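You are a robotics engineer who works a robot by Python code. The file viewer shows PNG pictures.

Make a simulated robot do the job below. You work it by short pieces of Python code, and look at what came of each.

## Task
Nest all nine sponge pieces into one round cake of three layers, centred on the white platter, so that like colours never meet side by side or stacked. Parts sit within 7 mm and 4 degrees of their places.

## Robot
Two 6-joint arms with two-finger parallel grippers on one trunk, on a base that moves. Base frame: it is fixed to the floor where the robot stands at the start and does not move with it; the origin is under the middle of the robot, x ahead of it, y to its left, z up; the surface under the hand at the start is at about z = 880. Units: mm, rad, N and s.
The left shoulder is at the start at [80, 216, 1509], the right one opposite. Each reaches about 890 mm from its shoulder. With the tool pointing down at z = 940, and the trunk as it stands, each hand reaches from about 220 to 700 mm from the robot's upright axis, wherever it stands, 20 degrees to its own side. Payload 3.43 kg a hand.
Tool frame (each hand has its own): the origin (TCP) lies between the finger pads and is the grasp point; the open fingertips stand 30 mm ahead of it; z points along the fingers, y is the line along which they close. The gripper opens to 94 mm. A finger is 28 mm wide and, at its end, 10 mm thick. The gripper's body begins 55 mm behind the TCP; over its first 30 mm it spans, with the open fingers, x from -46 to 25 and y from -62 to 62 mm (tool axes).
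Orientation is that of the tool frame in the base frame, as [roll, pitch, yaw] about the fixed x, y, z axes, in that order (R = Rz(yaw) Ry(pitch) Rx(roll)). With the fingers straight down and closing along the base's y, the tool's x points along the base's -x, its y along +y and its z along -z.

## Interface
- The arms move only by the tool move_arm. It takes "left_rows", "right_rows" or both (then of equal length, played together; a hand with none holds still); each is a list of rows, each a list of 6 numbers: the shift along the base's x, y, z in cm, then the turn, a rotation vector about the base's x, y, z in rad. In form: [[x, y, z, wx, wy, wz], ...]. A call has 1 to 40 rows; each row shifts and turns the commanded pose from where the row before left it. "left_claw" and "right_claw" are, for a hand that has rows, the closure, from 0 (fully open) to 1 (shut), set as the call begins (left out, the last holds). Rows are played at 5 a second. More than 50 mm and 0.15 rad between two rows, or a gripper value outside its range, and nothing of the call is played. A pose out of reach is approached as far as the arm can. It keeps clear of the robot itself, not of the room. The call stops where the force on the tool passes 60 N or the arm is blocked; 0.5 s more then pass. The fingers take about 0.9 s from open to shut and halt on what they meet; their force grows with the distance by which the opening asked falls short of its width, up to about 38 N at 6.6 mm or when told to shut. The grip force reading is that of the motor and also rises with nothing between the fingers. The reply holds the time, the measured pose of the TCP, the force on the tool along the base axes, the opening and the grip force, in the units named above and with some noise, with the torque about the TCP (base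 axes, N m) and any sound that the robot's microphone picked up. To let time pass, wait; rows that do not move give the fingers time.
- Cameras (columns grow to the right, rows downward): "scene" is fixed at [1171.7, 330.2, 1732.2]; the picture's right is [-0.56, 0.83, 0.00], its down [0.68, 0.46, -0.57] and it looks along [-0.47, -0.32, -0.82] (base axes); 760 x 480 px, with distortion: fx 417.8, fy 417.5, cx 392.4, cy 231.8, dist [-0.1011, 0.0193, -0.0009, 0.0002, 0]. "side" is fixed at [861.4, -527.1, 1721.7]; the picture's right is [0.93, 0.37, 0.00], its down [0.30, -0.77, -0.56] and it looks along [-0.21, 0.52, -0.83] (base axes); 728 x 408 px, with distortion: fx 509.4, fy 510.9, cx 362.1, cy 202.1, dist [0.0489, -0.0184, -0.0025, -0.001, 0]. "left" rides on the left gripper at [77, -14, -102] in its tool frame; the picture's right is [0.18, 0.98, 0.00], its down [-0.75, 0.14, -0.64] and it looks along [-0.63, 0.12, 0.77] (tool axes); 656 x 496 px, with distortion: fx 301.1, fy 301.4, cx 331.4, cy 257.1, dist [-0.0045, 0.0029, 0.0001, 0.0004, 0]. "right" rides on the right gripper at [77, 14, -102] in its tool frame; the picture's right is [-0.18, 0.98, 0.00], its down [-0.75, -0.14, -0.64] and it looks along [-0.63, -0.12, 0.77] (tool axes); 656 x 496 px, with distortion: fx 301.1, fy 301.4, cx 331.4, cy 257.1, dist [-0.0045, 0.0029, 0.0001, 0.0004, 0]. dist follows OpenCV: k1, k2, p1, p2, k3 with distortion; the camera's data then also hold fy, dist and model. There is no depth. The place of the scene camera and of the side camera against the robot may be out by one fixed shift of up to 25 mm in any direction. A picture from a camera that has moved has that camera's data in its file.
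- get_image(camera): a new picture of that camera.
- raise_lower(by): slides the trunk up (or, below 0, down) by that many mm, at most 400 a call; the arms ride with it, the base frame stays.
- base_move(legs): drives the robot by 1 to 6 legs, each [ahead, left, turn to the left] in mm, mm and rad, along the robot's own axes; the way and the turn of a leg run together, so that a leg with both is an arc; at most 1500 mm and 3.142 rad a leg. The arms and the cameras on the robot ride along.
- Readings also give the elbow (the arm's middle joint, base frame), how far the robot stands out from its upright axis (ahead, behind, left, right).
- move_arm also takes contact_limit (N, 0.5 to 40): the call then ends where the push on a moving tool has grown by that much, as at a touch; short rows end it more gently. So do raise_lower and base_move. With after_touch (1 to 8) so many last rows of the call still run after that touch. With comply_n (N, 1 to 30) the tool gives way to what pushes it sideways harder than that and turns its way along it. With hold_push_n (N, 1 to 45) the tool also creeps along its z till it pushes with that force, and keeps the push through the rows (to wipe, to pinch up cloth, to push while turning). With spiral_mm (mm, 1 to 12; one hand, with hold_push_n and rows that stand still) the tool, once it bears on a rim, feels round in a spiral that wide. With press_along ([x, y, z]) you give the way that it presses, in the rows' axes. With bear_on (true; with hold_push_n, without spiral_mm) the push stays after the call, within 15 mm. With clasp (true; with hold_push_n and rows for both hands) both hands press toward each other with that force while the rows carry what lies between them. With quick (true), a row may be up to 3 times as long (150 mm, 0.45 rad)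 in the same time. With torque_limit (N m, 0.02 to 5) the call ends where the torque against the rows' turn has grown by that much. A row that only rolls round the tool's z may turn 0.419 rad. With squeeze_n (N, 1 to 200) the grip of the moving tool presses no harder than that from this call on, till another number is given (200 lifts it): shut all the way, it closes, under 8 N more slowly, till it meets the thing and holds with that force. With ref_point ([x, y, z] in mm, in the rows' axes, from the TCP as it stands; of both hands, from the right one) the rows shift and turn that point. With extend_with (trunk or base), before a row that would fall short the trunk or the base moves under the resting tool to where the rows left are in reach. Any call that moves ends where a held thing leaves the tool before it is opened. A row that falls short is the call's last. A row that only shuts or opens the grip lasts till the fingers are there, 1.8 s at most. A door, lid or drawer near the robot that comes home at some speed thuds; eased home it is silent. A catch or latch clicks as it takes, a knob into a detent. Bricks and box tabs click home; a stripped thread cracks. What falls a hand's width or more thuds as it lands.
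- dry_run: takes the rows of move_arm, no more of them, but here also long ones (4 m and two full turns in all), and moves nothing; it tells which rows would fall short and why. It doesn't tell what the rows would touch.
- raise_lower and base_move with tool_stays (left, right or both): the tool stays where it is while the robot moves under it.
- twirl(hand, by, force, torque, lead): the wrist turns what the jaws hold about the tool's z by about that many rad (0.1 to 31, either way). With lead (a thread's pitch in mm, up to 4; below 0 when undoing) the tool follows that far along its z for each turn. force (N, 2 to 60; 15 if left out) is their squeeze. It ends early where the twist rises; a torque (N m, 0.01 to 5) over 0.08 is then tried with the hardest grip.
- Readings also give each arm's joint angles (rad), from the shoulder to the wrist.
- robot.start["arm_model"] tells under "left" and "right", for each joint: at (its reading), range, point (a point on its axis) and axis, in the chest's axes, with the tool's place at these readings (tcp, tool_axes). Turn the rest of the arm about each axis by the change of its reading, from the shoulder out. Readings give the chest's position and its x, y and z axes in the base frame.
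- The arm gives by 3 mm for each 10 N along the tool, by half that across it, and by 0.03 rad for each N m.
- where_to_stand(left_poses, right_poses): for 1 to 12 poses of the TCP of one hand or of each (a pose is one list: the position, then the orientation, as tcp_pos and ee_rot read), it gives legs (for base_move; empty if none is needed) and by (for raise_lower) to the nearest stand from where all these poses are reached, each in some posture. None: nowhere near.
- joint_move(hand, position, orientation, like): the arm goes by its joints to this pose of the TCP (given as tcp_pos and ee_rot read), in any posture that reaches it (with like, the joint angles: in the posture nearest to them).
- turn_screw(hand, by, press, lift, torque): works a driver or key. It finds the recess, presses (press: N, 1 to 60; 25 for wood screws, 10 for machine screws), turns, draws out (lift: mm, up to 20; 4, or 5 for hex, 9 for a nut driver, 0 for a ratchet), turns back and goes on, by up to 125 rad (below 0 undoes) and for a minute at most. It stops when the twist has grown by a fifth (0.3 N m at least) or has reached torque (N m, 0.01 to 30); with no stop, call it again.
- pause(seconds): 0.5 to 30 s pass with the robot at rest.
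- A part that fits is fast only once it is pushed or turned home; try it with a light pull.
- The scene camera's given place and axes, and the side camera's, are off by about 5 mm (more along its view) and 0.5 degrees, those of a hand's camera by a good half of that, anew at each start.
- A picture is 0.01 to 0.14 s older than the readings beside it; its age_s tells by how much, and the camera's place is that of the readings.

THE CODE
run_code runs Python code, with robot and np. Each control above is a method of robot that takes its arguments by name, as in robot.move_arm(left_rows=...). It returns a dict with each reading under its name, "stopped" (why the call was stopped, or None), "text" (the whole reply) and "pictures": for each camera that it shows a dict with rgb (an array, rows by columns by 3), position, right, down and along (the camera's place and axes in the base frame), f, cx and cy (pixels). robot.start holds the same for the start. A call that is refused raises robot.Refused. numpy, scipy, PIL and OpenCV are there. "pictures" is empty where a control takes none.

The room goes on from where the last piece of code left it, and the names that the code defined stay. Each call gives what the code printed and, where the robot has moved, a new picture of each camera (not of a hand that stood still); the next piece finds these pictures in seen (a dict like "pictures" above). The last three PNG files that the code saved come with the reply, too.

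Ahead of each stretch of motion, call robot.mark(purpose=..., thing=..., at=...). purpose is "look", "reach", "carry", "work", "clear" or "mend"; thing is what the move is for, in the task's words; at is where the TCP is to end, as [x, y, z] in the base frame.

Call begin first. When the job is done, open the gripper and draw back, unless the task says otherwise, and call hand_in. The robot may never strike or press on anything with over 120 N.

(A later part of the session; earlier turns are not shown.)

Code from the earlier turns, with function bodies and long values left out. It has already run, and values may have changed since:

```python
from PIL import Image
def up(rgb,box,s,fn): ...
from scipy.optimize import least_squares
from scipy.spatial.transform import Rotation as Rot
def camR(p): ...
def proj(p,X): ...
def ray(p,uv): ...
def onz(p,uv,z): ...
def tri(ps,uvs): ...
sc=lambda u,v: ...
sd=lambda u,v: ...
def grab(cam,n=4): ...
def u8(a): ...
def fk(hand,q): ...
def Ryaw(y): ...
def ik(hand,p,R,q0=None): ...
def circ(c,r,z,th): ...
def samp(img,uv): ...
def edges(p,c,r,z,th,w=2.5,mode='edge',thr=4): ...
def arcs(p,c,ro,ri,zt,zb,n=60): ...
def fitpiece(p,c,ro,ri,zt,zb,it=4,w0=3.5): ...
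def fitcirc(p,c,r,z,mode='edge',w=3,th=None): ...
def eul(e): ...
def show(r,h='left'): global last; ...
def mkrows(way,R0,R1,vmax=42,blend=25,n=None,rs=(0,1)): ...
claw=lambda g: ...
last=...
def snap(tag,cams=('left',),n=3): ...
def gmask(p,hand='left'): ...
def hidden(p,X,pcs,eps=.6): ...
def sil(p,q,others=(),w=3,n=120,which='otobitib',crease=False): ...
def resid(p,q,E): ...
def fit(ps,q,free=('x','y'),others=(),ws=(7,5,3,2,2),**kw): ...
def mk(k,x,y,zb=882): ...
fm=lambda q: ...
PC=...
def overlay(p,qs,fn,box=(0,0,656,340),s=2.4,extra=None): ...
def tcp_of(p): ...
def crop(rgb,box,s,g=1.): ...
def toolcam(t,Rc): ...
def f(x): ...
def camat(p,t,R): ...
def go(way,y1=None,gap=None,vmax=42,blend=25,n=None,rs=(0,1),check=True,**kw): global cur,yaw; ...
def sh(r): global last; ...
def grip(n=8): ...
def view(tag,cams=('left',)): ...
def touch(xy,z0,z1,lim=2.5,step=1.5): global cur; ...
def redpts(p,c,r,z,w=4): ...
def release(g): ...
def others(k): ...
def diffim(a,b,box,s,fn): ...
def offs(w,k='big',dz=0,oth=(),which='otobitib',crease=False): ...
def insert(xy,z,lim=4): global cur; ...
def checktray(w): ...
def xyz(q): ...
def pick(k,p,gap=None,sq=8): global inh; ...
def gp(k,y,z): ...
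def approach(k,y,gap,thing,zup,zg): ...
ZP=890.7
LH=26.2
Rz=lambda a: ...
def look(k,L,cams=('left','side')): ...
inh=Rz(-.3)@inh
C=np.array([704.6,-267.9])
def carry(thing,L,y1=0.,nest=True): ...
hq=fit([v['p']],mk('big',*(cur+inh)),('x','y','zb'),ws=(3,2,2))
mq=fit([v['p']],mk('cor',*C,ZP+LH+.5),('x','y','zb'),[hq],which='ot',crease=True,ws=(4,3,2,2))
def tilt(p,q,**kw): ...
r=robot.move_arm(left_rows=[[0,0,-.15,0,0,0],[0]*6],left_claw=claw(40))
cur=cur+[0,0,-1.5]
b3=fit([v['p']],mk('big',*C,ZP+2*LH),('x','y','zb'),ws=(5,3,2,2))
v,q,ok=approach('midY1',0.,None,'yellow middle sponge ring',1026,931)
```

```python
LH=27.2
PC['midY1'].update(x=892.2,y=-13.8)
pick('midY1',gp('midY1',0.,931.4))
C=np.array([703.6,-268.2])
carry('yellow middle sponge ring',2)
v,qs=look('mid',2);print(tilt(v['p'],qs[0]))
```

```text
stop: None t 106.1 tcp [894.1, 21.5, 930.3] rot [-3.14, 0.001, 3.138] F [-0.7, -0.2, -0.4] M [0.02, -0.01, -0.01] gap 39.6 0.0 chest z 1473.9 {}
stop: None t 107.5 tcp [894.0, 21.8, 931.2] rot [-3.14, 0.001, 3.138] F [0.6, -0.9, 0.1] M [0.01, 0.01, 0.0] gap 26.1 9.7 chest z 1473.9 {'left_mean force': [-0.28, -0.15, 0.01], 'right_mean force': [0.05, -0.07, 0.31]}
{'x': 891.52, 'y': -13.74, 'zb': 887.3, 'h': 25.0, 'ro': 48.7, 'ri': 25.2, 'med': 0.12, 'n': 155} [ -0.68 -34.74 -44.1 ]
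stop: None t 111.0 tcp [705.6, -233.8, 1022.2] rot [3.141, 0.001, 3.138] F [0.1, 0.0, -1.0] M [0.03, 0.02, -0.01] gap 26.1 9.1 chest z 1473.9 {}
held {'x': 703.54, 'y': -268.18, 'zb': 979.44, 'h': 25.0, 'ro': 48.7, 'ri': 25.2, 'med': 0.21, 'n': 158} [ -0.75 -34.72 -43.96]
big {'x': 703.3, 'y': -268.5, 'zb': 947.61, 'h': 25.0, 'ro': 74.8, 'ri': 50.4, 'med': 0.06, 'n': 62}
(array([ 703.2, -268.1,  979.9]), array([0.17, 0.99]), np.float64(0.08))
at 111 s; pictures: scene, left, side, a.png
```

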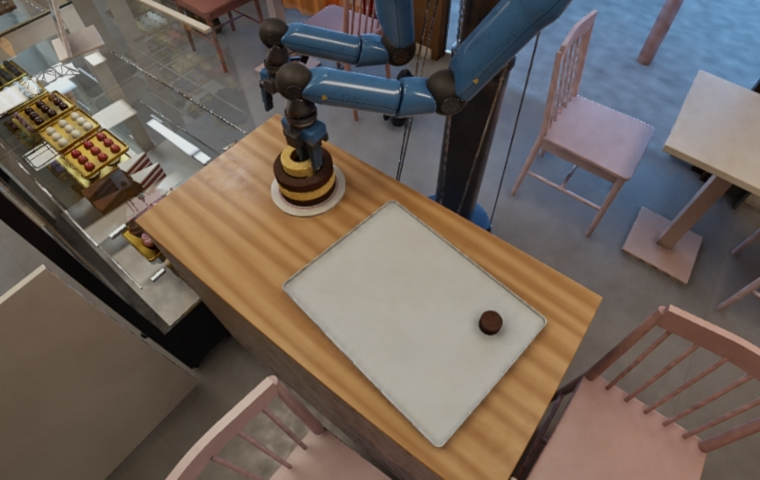

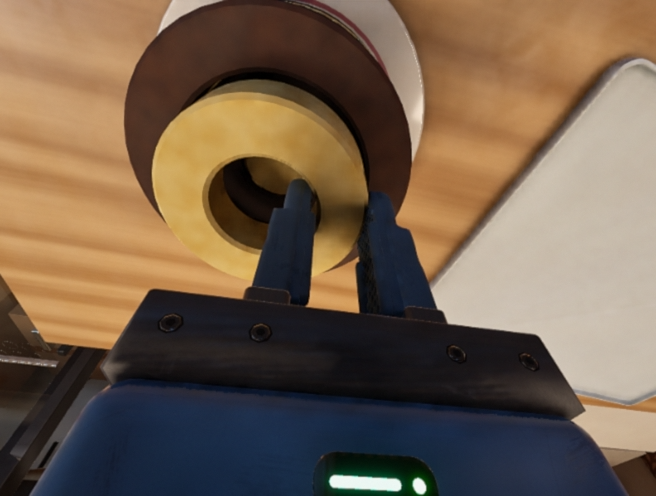

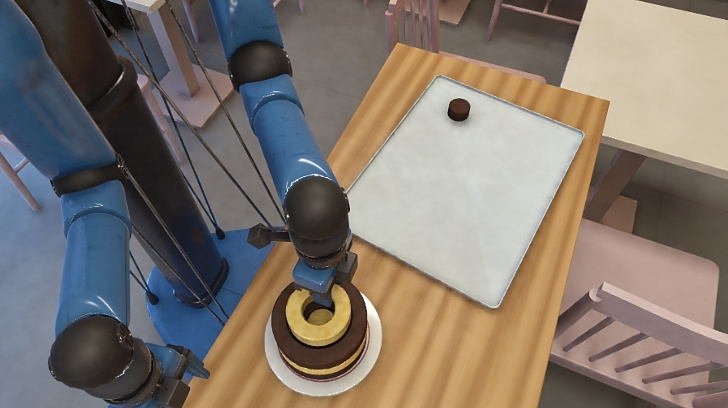

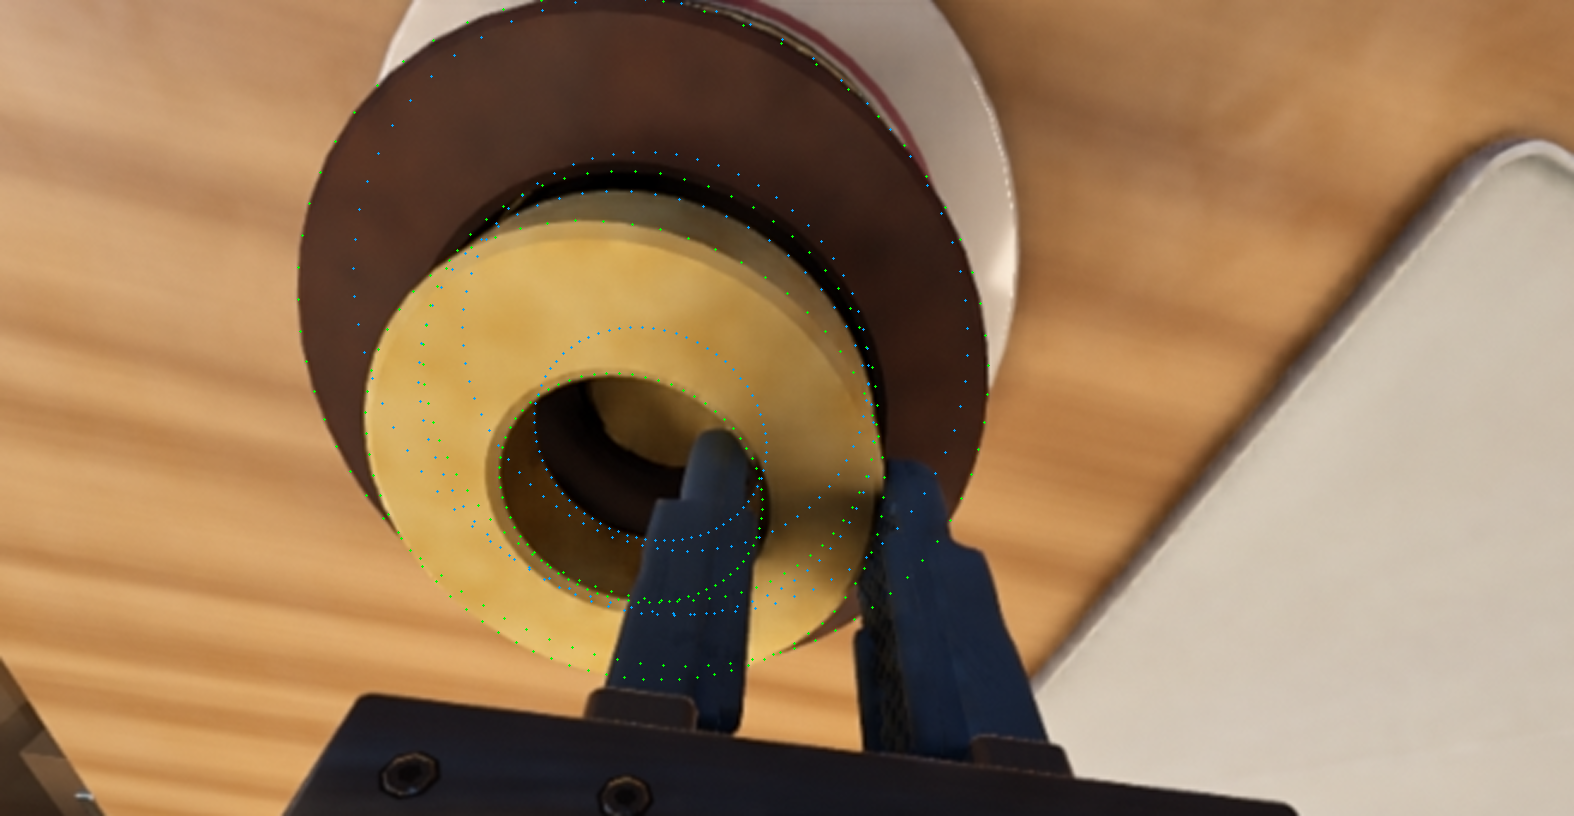

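```python
r=insert(cur[:2]+[-.2,-.3],1004.7)
if not r['stopped']:
    robot.mark(purpose='clear',thing='yellow middle sponge ring',at=cur.round().tolist())
    release(60)
v=view('released 8',('left','side','right'))
up(u8(v['right']['rgb']),(420,110,656,380),4,'a.png')
tq=fit([v['p']],mk('big',*C,ZP+2*LH+2),('x','y','zb'),which='ot',ws=(5,3,2,2));print(fm(tq))
m3=fit([v['p']],mk('mid',*xyz(tq)),('x','y','zb'),which='otit',crease=True,ws=(3,2,2));print(fm(m3),tilt(v['p'],m3,which='otit',crease=True))
checktray(v)
```

```text
stop: None t 112.6 tcp [705.4, -235.2, 1006.9] rot [3.141, 0.001, 3.138] F [-0.1, 0.1, -0.8] M [0.03, -0.01, -0.01] gap 26.1 9.8 chest z 1473.9 {}
stop: None t 113.6 tcp [705.6, -235.3, 1006.8] rot [3.141, 0.001, 3.138] F [-0.5, 0.3, -0.2] M [0.0, -0.01, -0.01] gap 60.2 0.1 chest z 1473.9 {'left_mean force': [0.03, 0.04, -0.11], 'right_mean force': [-0.13, 0.08, 0.24]}
{'x': 702.94, 'y': -268.19, 'zb': 945.04, 'h': 25.0, 'ro': 74.8, 'ri': 50.4, 'med': 0.06, 'n': 66}
{'x': 703.47, 'y': -268.61, 'zb': 945.72, 'h': 25.0, 'ro': 48.7, 'ri': 25.2, 'med': 0.19, 'n': 124} (array([ 703.2, -268.5,  946. ]), array([-0.06,  0.42]), np.float64(0.17))
coreB2 781.2 310.8 0.19 118
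at 114 s; pictures: scene, left, side, a.png
```

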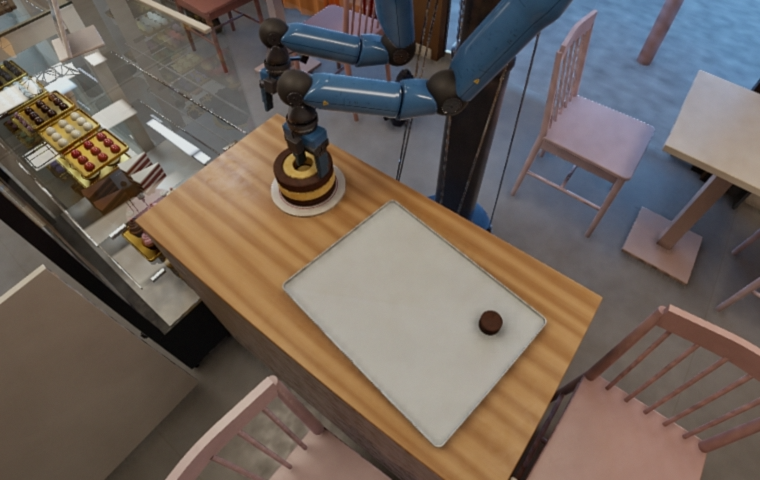

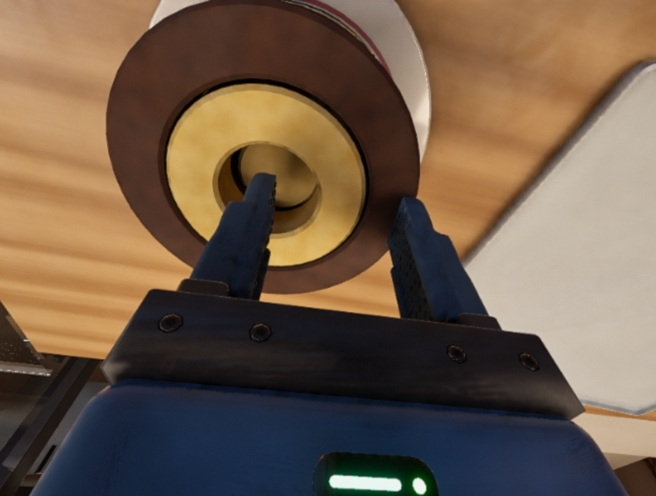

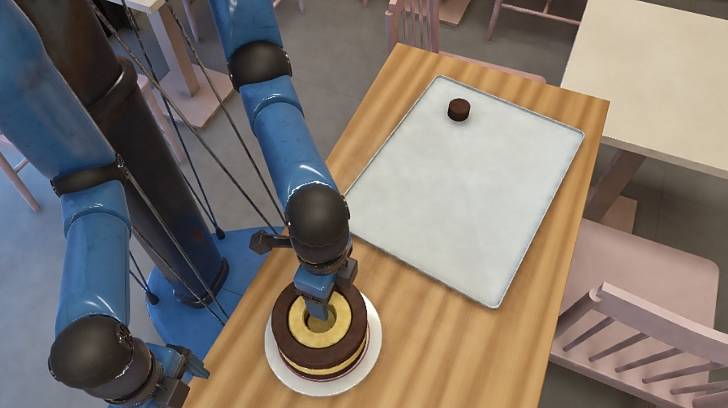

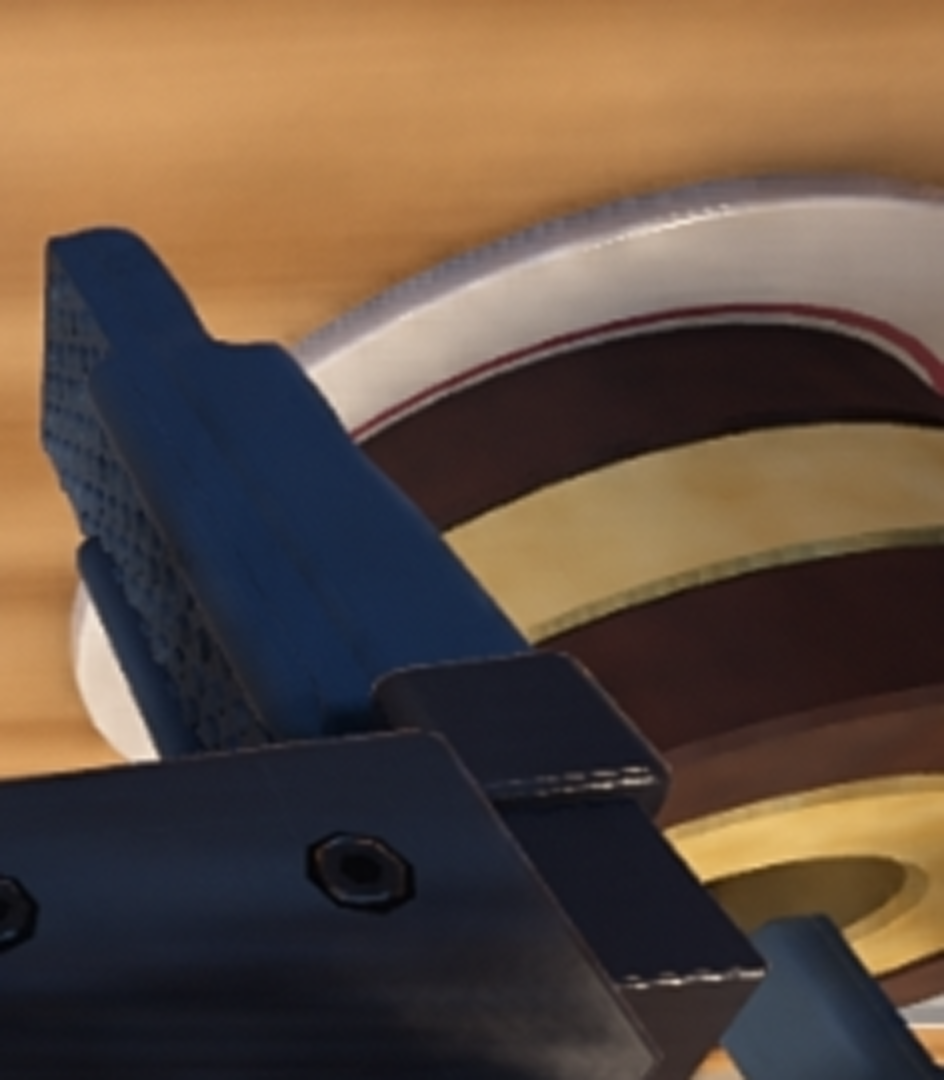

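```python
PC['coreB2'].update(x=781.8,y=310.)
g=gp('coreB2',0,955)
robot.mark(purpose='reach',thing='brown sponge core',at=[782,310,931])
for mid in ([],[[765,0,1003]],[[790,0,1000]]):
    try:
        go([[cur[0],cur[1],1028]]+mid+[[g[0],g[1],975],g],blend=22);break
    except RuntimeError as e: print(str(e)[:160])
v=view('above coreB2')
q=fit([v['p']],PC['coreB2'],('x','y'));q2=fit([v['p']],q,('x','y','zb'),ws=(3,2,2));print(fm(q),fm(q2))
```

```text
stop: None t 118.3 tcp [782.9, 309.8, 956.3] rot [3.141, 0.001, 3.138] F [0.5, -0.1, 0.7] M [-0.04, 0.03, -0.02] gap 60.2 0.0 chest z 1473.9 {}
{'x': 782.68, 'y': 311.54, 'zb': 886, 'h': 25.0, 'ro': 23.4, 'ri': 0.0, 'med': 0.17, 'n': 117} {'x': 782.19, 'y': 311.42, 'zb': 886.96, 'h': 25.0, 'ro': 23.4, 'ri': 0.0, 'med': 0.04, 'n': 116}
at 118 s; pictures: scene, left, side
```

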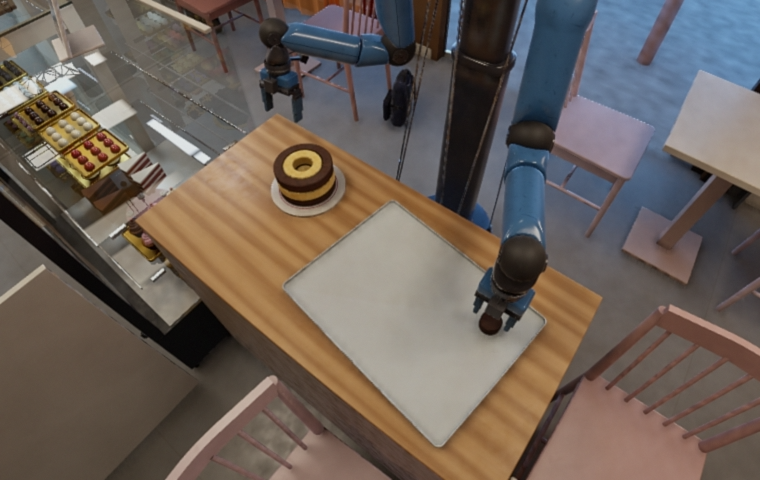

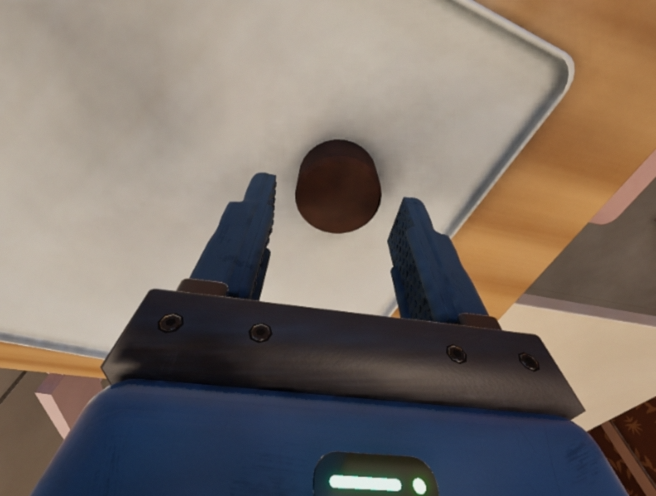

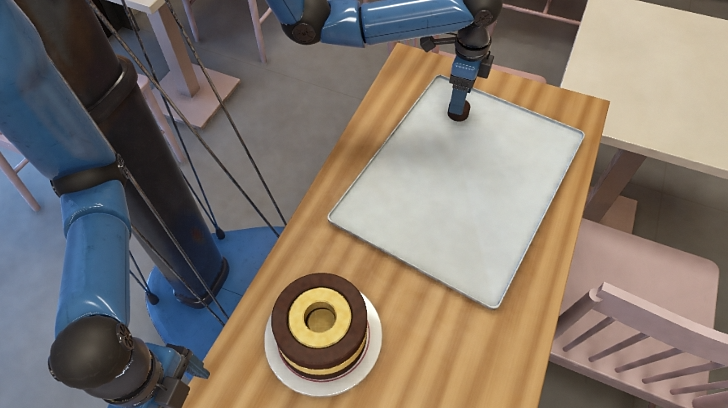

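```python
PC['coreB2'].update(x=782.1,y=311.3,zb=886.7)
pick('coreB2',[782.,311.3,931.8])
C=np.array([703.5,-268.6])
carry('brown sponge core',2)
v,qs=look('cor',2)
```

```text
stop: None t 119.6 tcp [782.2, 309.7, 931.9] rot [3.141, 0.001, 3.138] F [1.2, -0.8, -1.2] M [0.03, 0.01, 0.0] gap 60.2 0.0 chest z 1473.9 {}
stop: None t 121.1 tcp [782.0, 310.1, 931.8] rot [3.141, -0.001, 3.138] F [-0.9, 0.4, 0.6] M [0.02, 0.03, 0.0] gap 45.8 7.3 chest z 1473.9 {'left_mean force': [0.0, -0.05, -0.03], 'right_mean force': [-0.1, -0.04, 0.05]}
{'x': 782.42, 'y': 311.07, 'zb': 886.5, 'h': 25.0, 'ro': 23.4, 'ri': 0.0, 'med': 0.04, 'n': 85} [  0.42  -0.23 -45.3 ]
stop: None t 126.4 tcp [702.3, -269.6, 1025.7] rot [3.141, -0.001, 3.138] F [-0.9, -0.3, -0.2] M [-0.01, 0.05, 0.01] gap 45.8 7.7 chest z 1473.9 {}
held {'x': 703.28, 'y': -268.74, 'zb': 979.82, 'h': 25.0, 'ro': 23.4, 'ri': 0.0, 'med': 0.13, 'n': 82} [  0.2   -0.37 -44.78]
big {'x': 704.87, 'y': -267.48, 'zb': 944.89, 'h': 25.0, 'ro': 74.8, 'ri': 50.4, 'med': 0.05, 'n': 74}
mid {'x': 704.38, 'y': -268.18, 'zb': np.float64(944.89), 'h': 25.0, 'ro': 48.7, 'ri': 25.2, 'med': 0.27, 'n': 81}
at 126 s; pictures: scene, left, side, a.png
```

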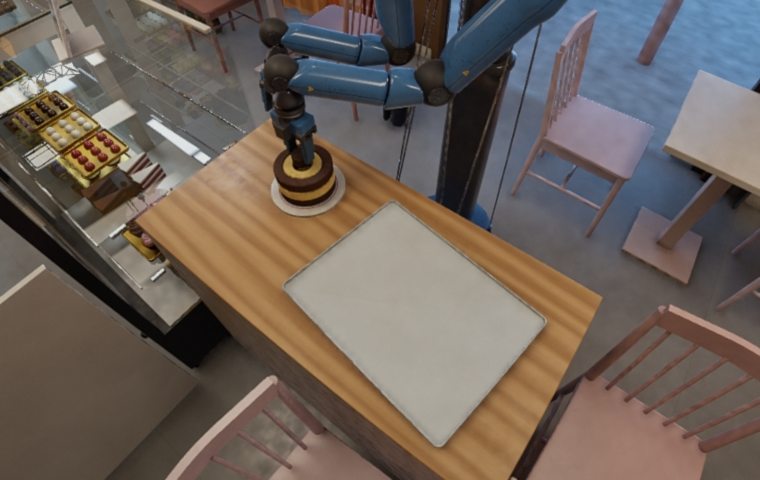

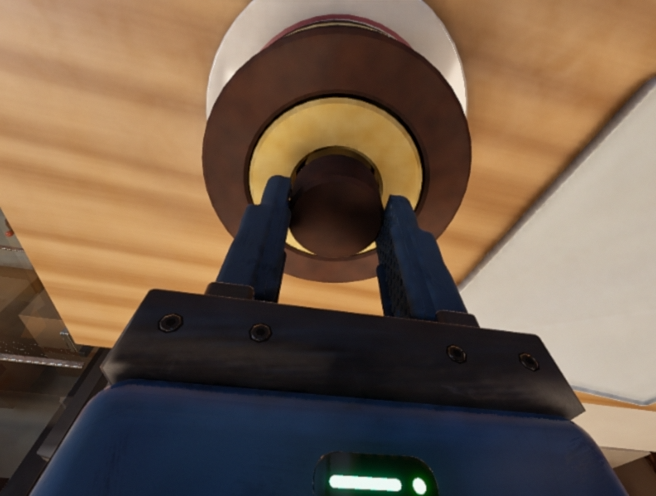

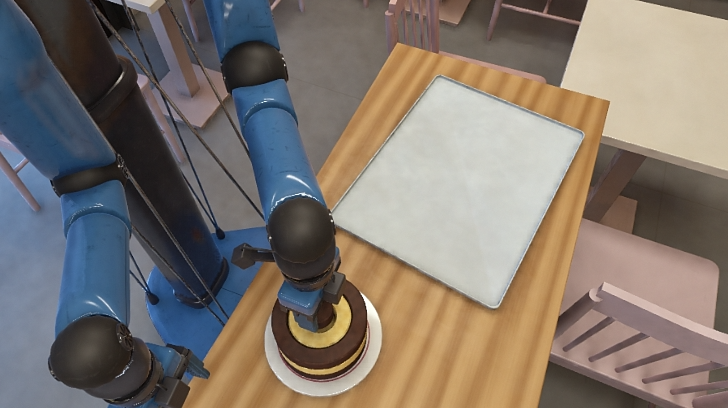

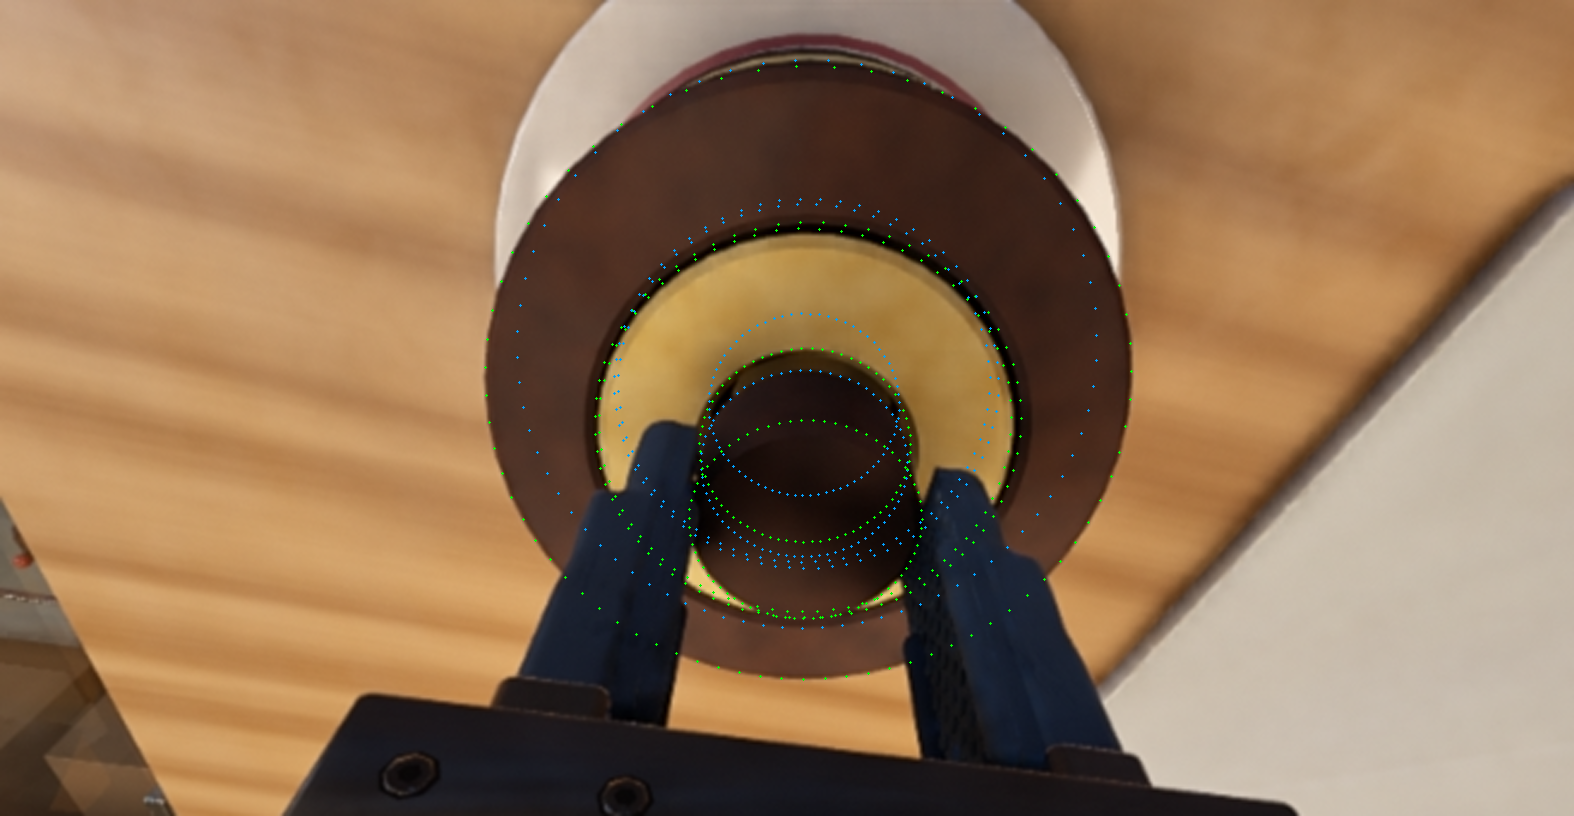

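```python
r=insert(cur[:2]+[1.5,.6],1003.5)
if not r['stopped']:
    robot.mark(purpose='clear',thing='brown sponge core',at=cur.round().tolist())
    release(60)
v=view('released 9',('left','side','right'))
up(u8(v['right']['rgb']),(420,110,656,380),4,'a.png')
up(u8(v['left']['rgb']),(150,0,520,330),3,'b.png')
tq=fit([v['p']],mk('big',*C,ZP+2*LH+1),('x','y','zb'),which='ot',ws=(5,3,2,2));print(fm(tq))
print(fm(fit([v['p']],mk('mid',*xyz(tq)),('x','y','zb'),which='otit',crease=True,ws=(3,2,2))))
```

```text
stop: None t 128.0 tcp [706.5, -269.4, 1005.0] rot [3.141, -0.001, 3.138] F [-0.2, 0.1, -0.5] M [-0.02, 0.01, -0.03] gap 45.8 7.5 chest z 1473.9 {}
stop: None t 128.8 tcp [705.5, -268.6, 1005.1] rot [3.141, -0.001, 3.138] F [-0.8, -0.2, 0.5] M [0.01, -0.01, 0.01] gap 60.2 0.1 chest z 1473.9 {'left_mean force': [0.17, 0.04, -0.54], 'right_mean force': [0.0, -0.4, -0.16]}
{'x': 702.67, 'y': -267.74, 'zb': 944.52, 'h': 25.0, 'ro': 74.8, 'ri': 50.4, 'med': 0.04, 'n': 58}
{'x': 703.7, 'y': -268.14, 'zb': 944.67, 'h': 25.0, 'ro': 48.7, 'ri': 25.2, 'med': 0.2, 'n': 153}
at 129 s; pictures: scene, left, side, a.png, b.png
```

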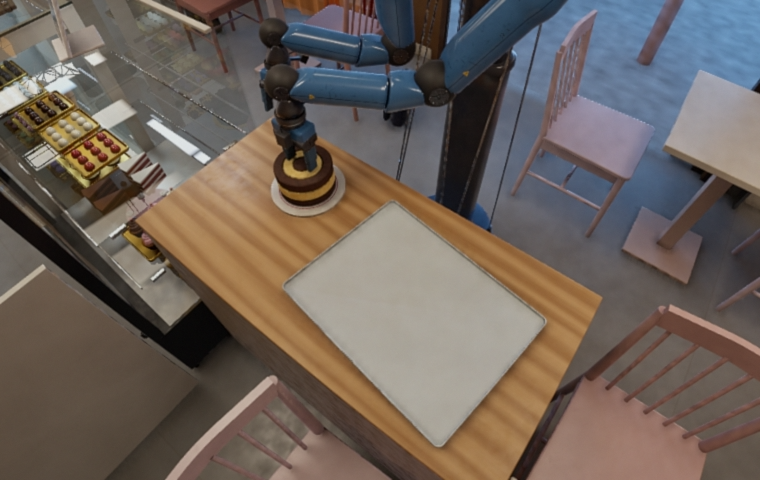

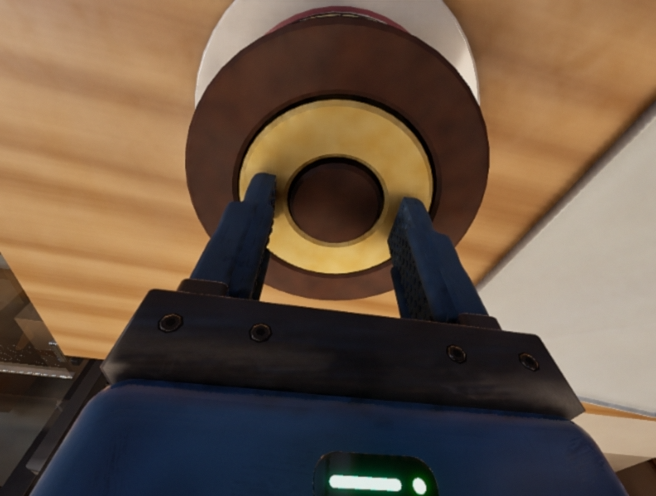

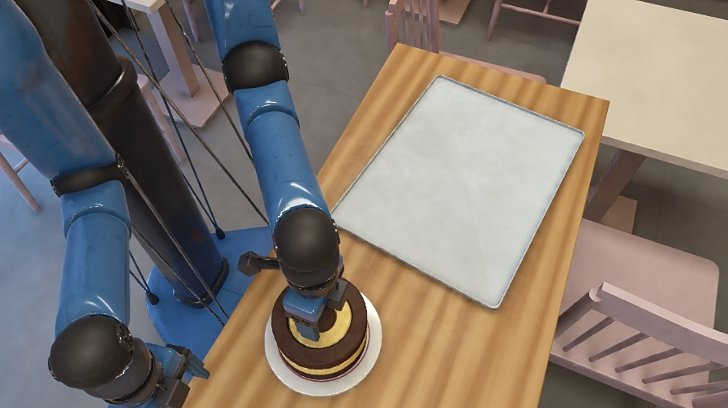

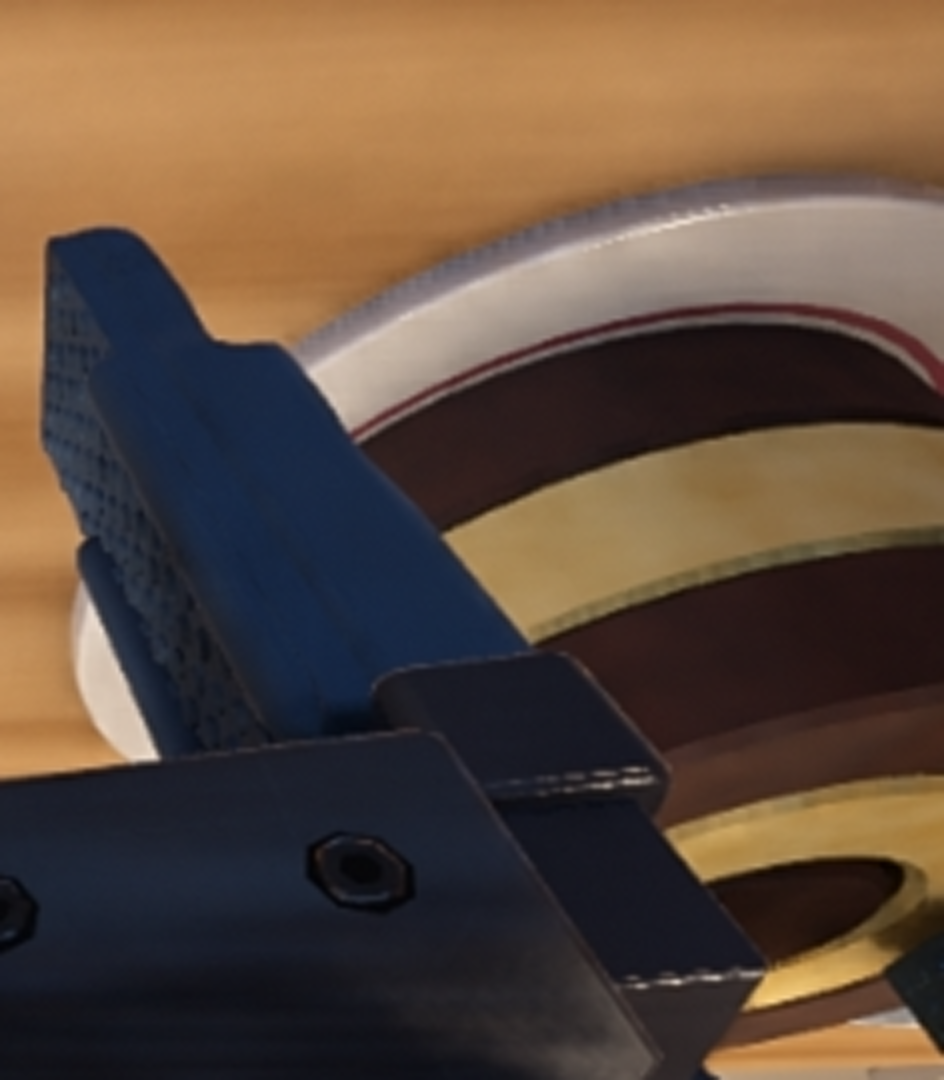

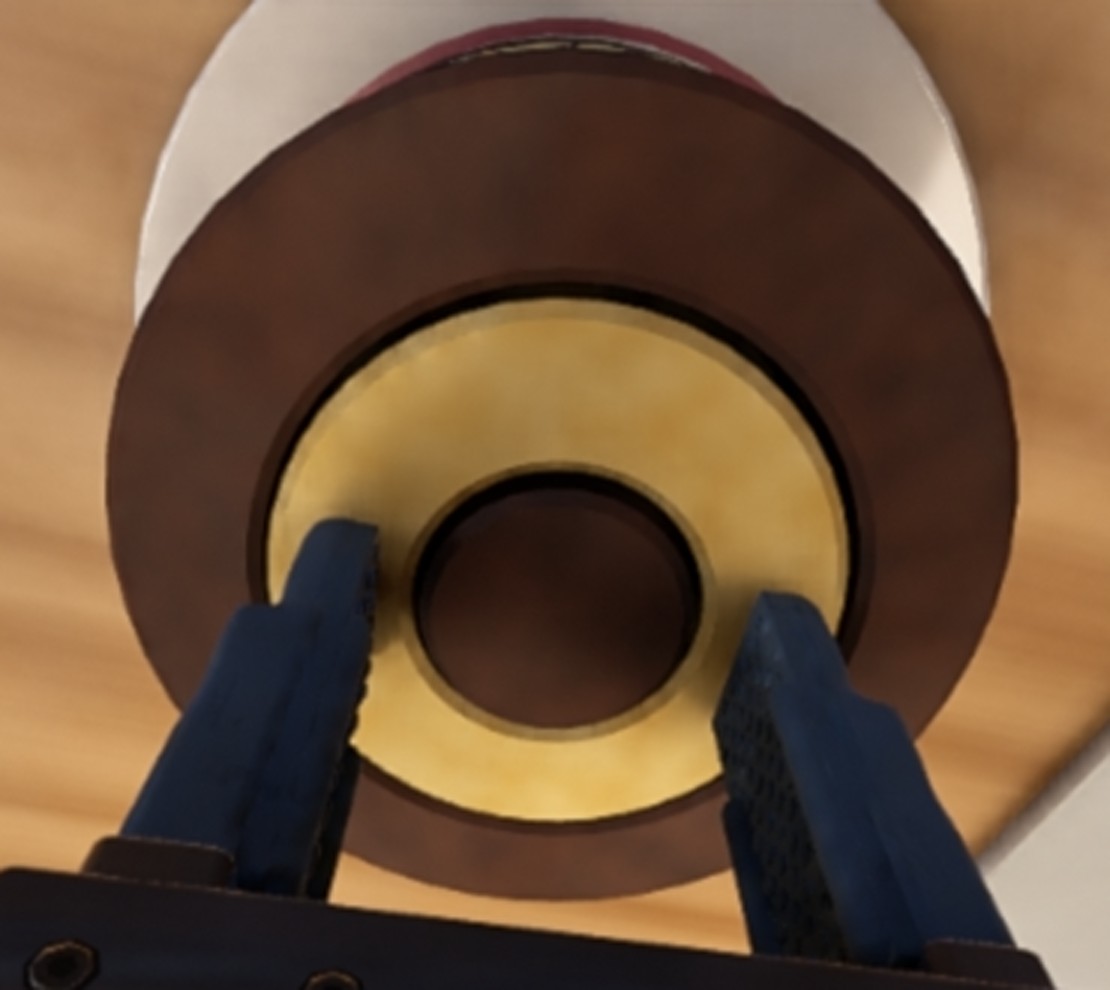

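```python
robot.mark(purpose='clear',thing='cake',at=[780,-30,1035])
go([[cur[0],cur[1],1040],[780,-30,1035]],gap=94,blend=18)
v=view('final',('left','side','scene','right'))
print('top large');offs(v,'big',2*LH+.5,which='ot')
print('top middle');offs(v,'mid',2*LH+.5,which='otit',crease=True)
print('bottom large');offs(v,'big',0,which='ob')
up(u8(v['side']['rgb']),(250,260,400,408),6,'a.png')
up(u8(v['scene']['rgb']),(255,125,365,230),8,'b.png')
up(u8(v['left']['rgb']),(0,40,300,340),3,'c.png')
```

```text
stop: None t 131.5 tcp [780.1, -30.8, 1035.8] rot [3.141, -0.001, 3.138] F [-0.2, 0.0, -0.1] M [-0.01, 0.02, 0.02] gap 93.8 0.0 chest z 1473.9 {}
top large
    side [-1.3 -0.5] 0.1 plate moved [ 0.1 -0.2  0. ]
    scene [-3.1 -4.2] 0.28 plate moved [-0.3 -0.2  0.1]
top middle
    side [-0.1 -0.9] 0.17 plate moved [ 0.1 -0.2  0. ]
    scene [-2.2 -4.5] 0.49 plate moved [-0.3 -0.2  0.1]
bottom large
    side [-1.6 -0. ] 0.12 plate moved [ 0.1 -0.2  0. ]
    scene [-2.6 -2.9] 0.13 plate moved [-0.3 -0.2  0.1]
at 131 s; pictures: scene, left, side, a.png, b.png, c.png
```

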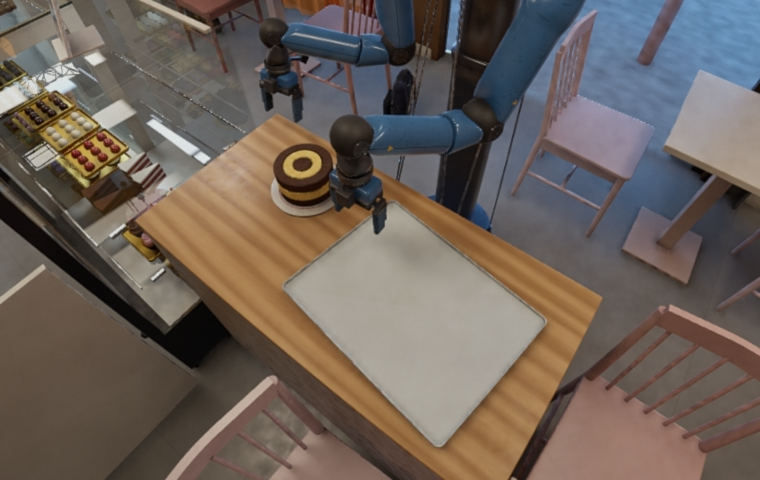

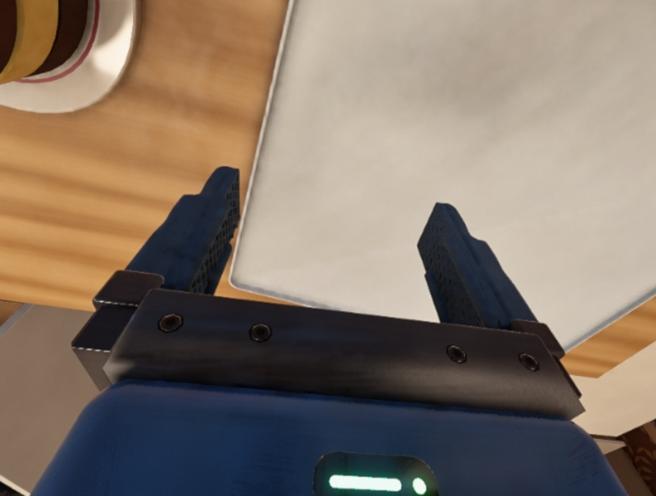

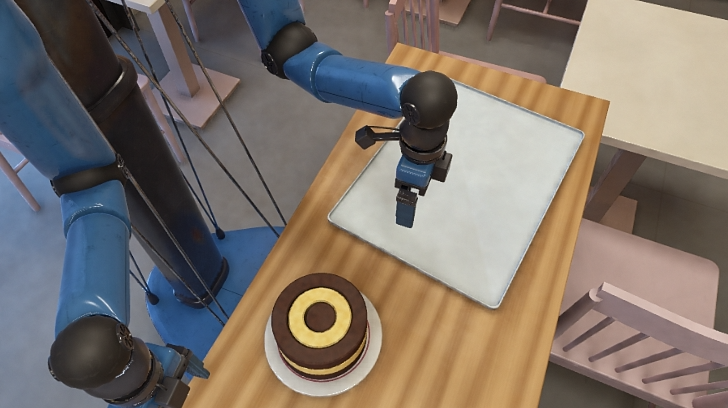

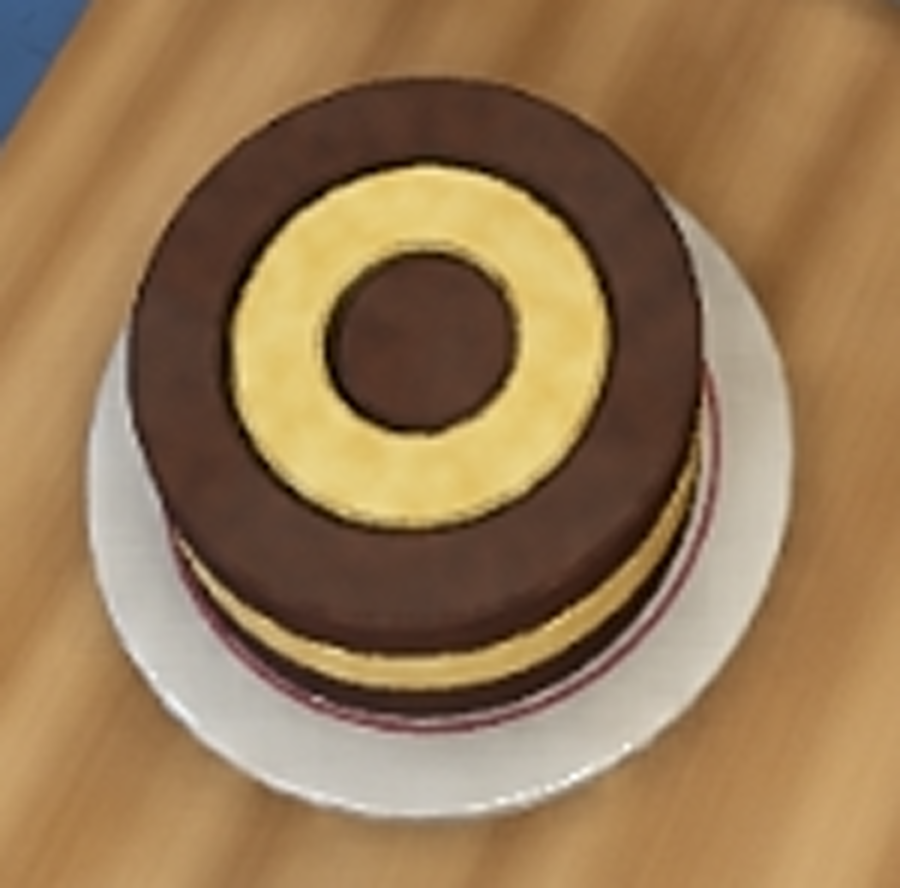

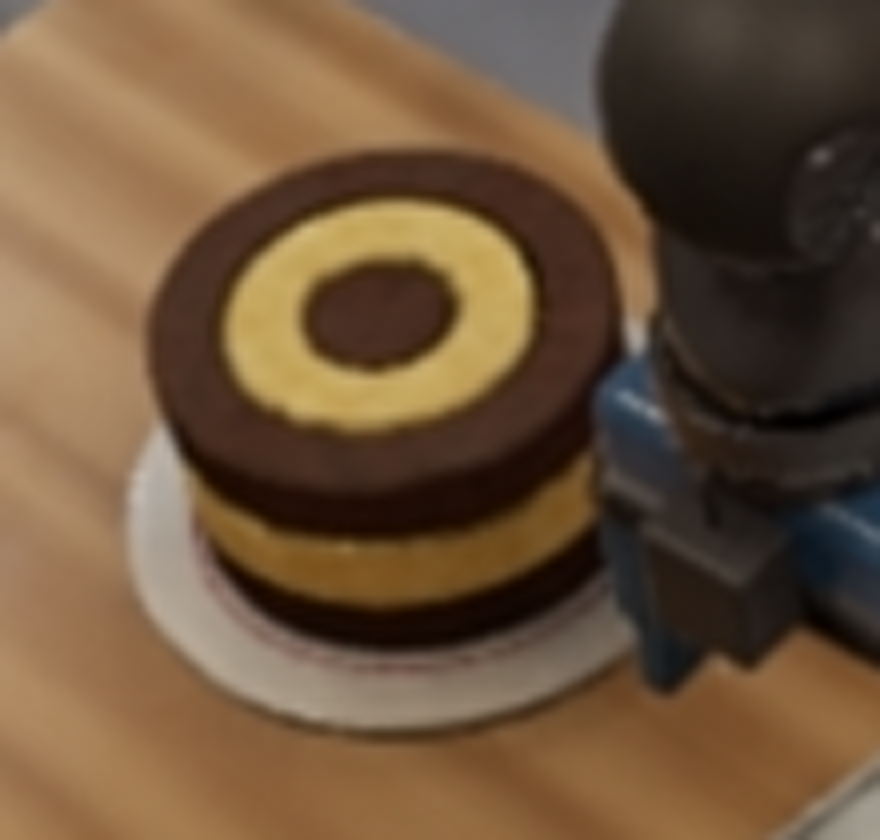

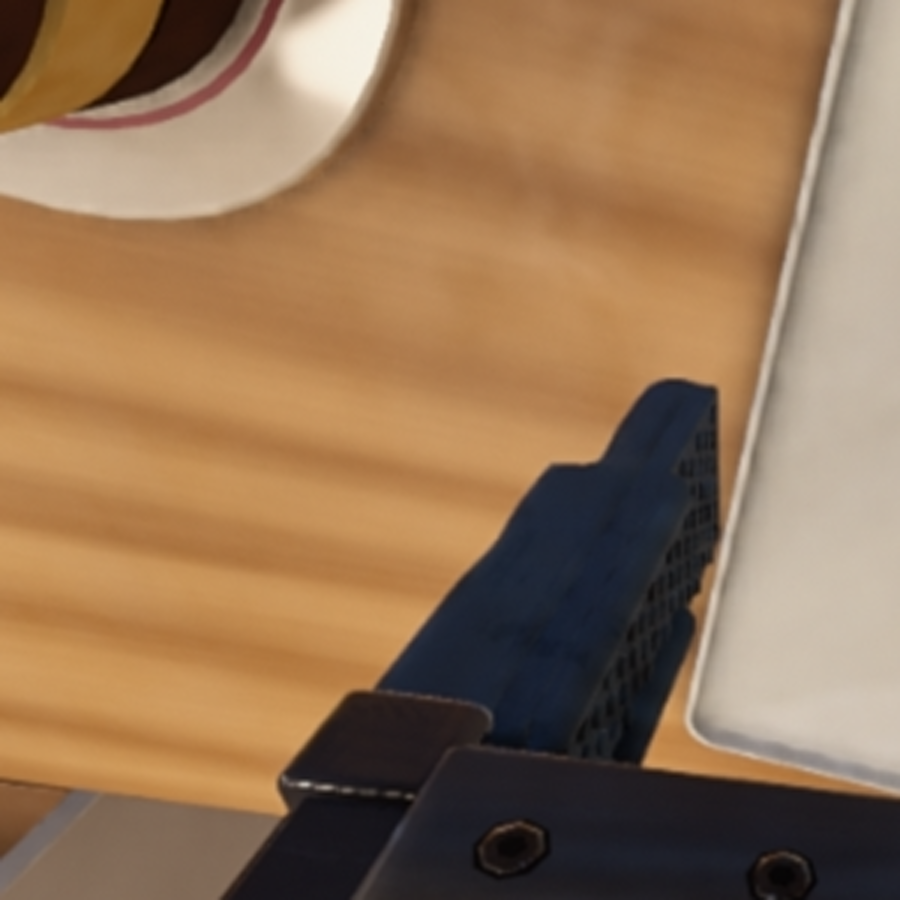

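Request:
hand_in()

```text
Handed in.
```

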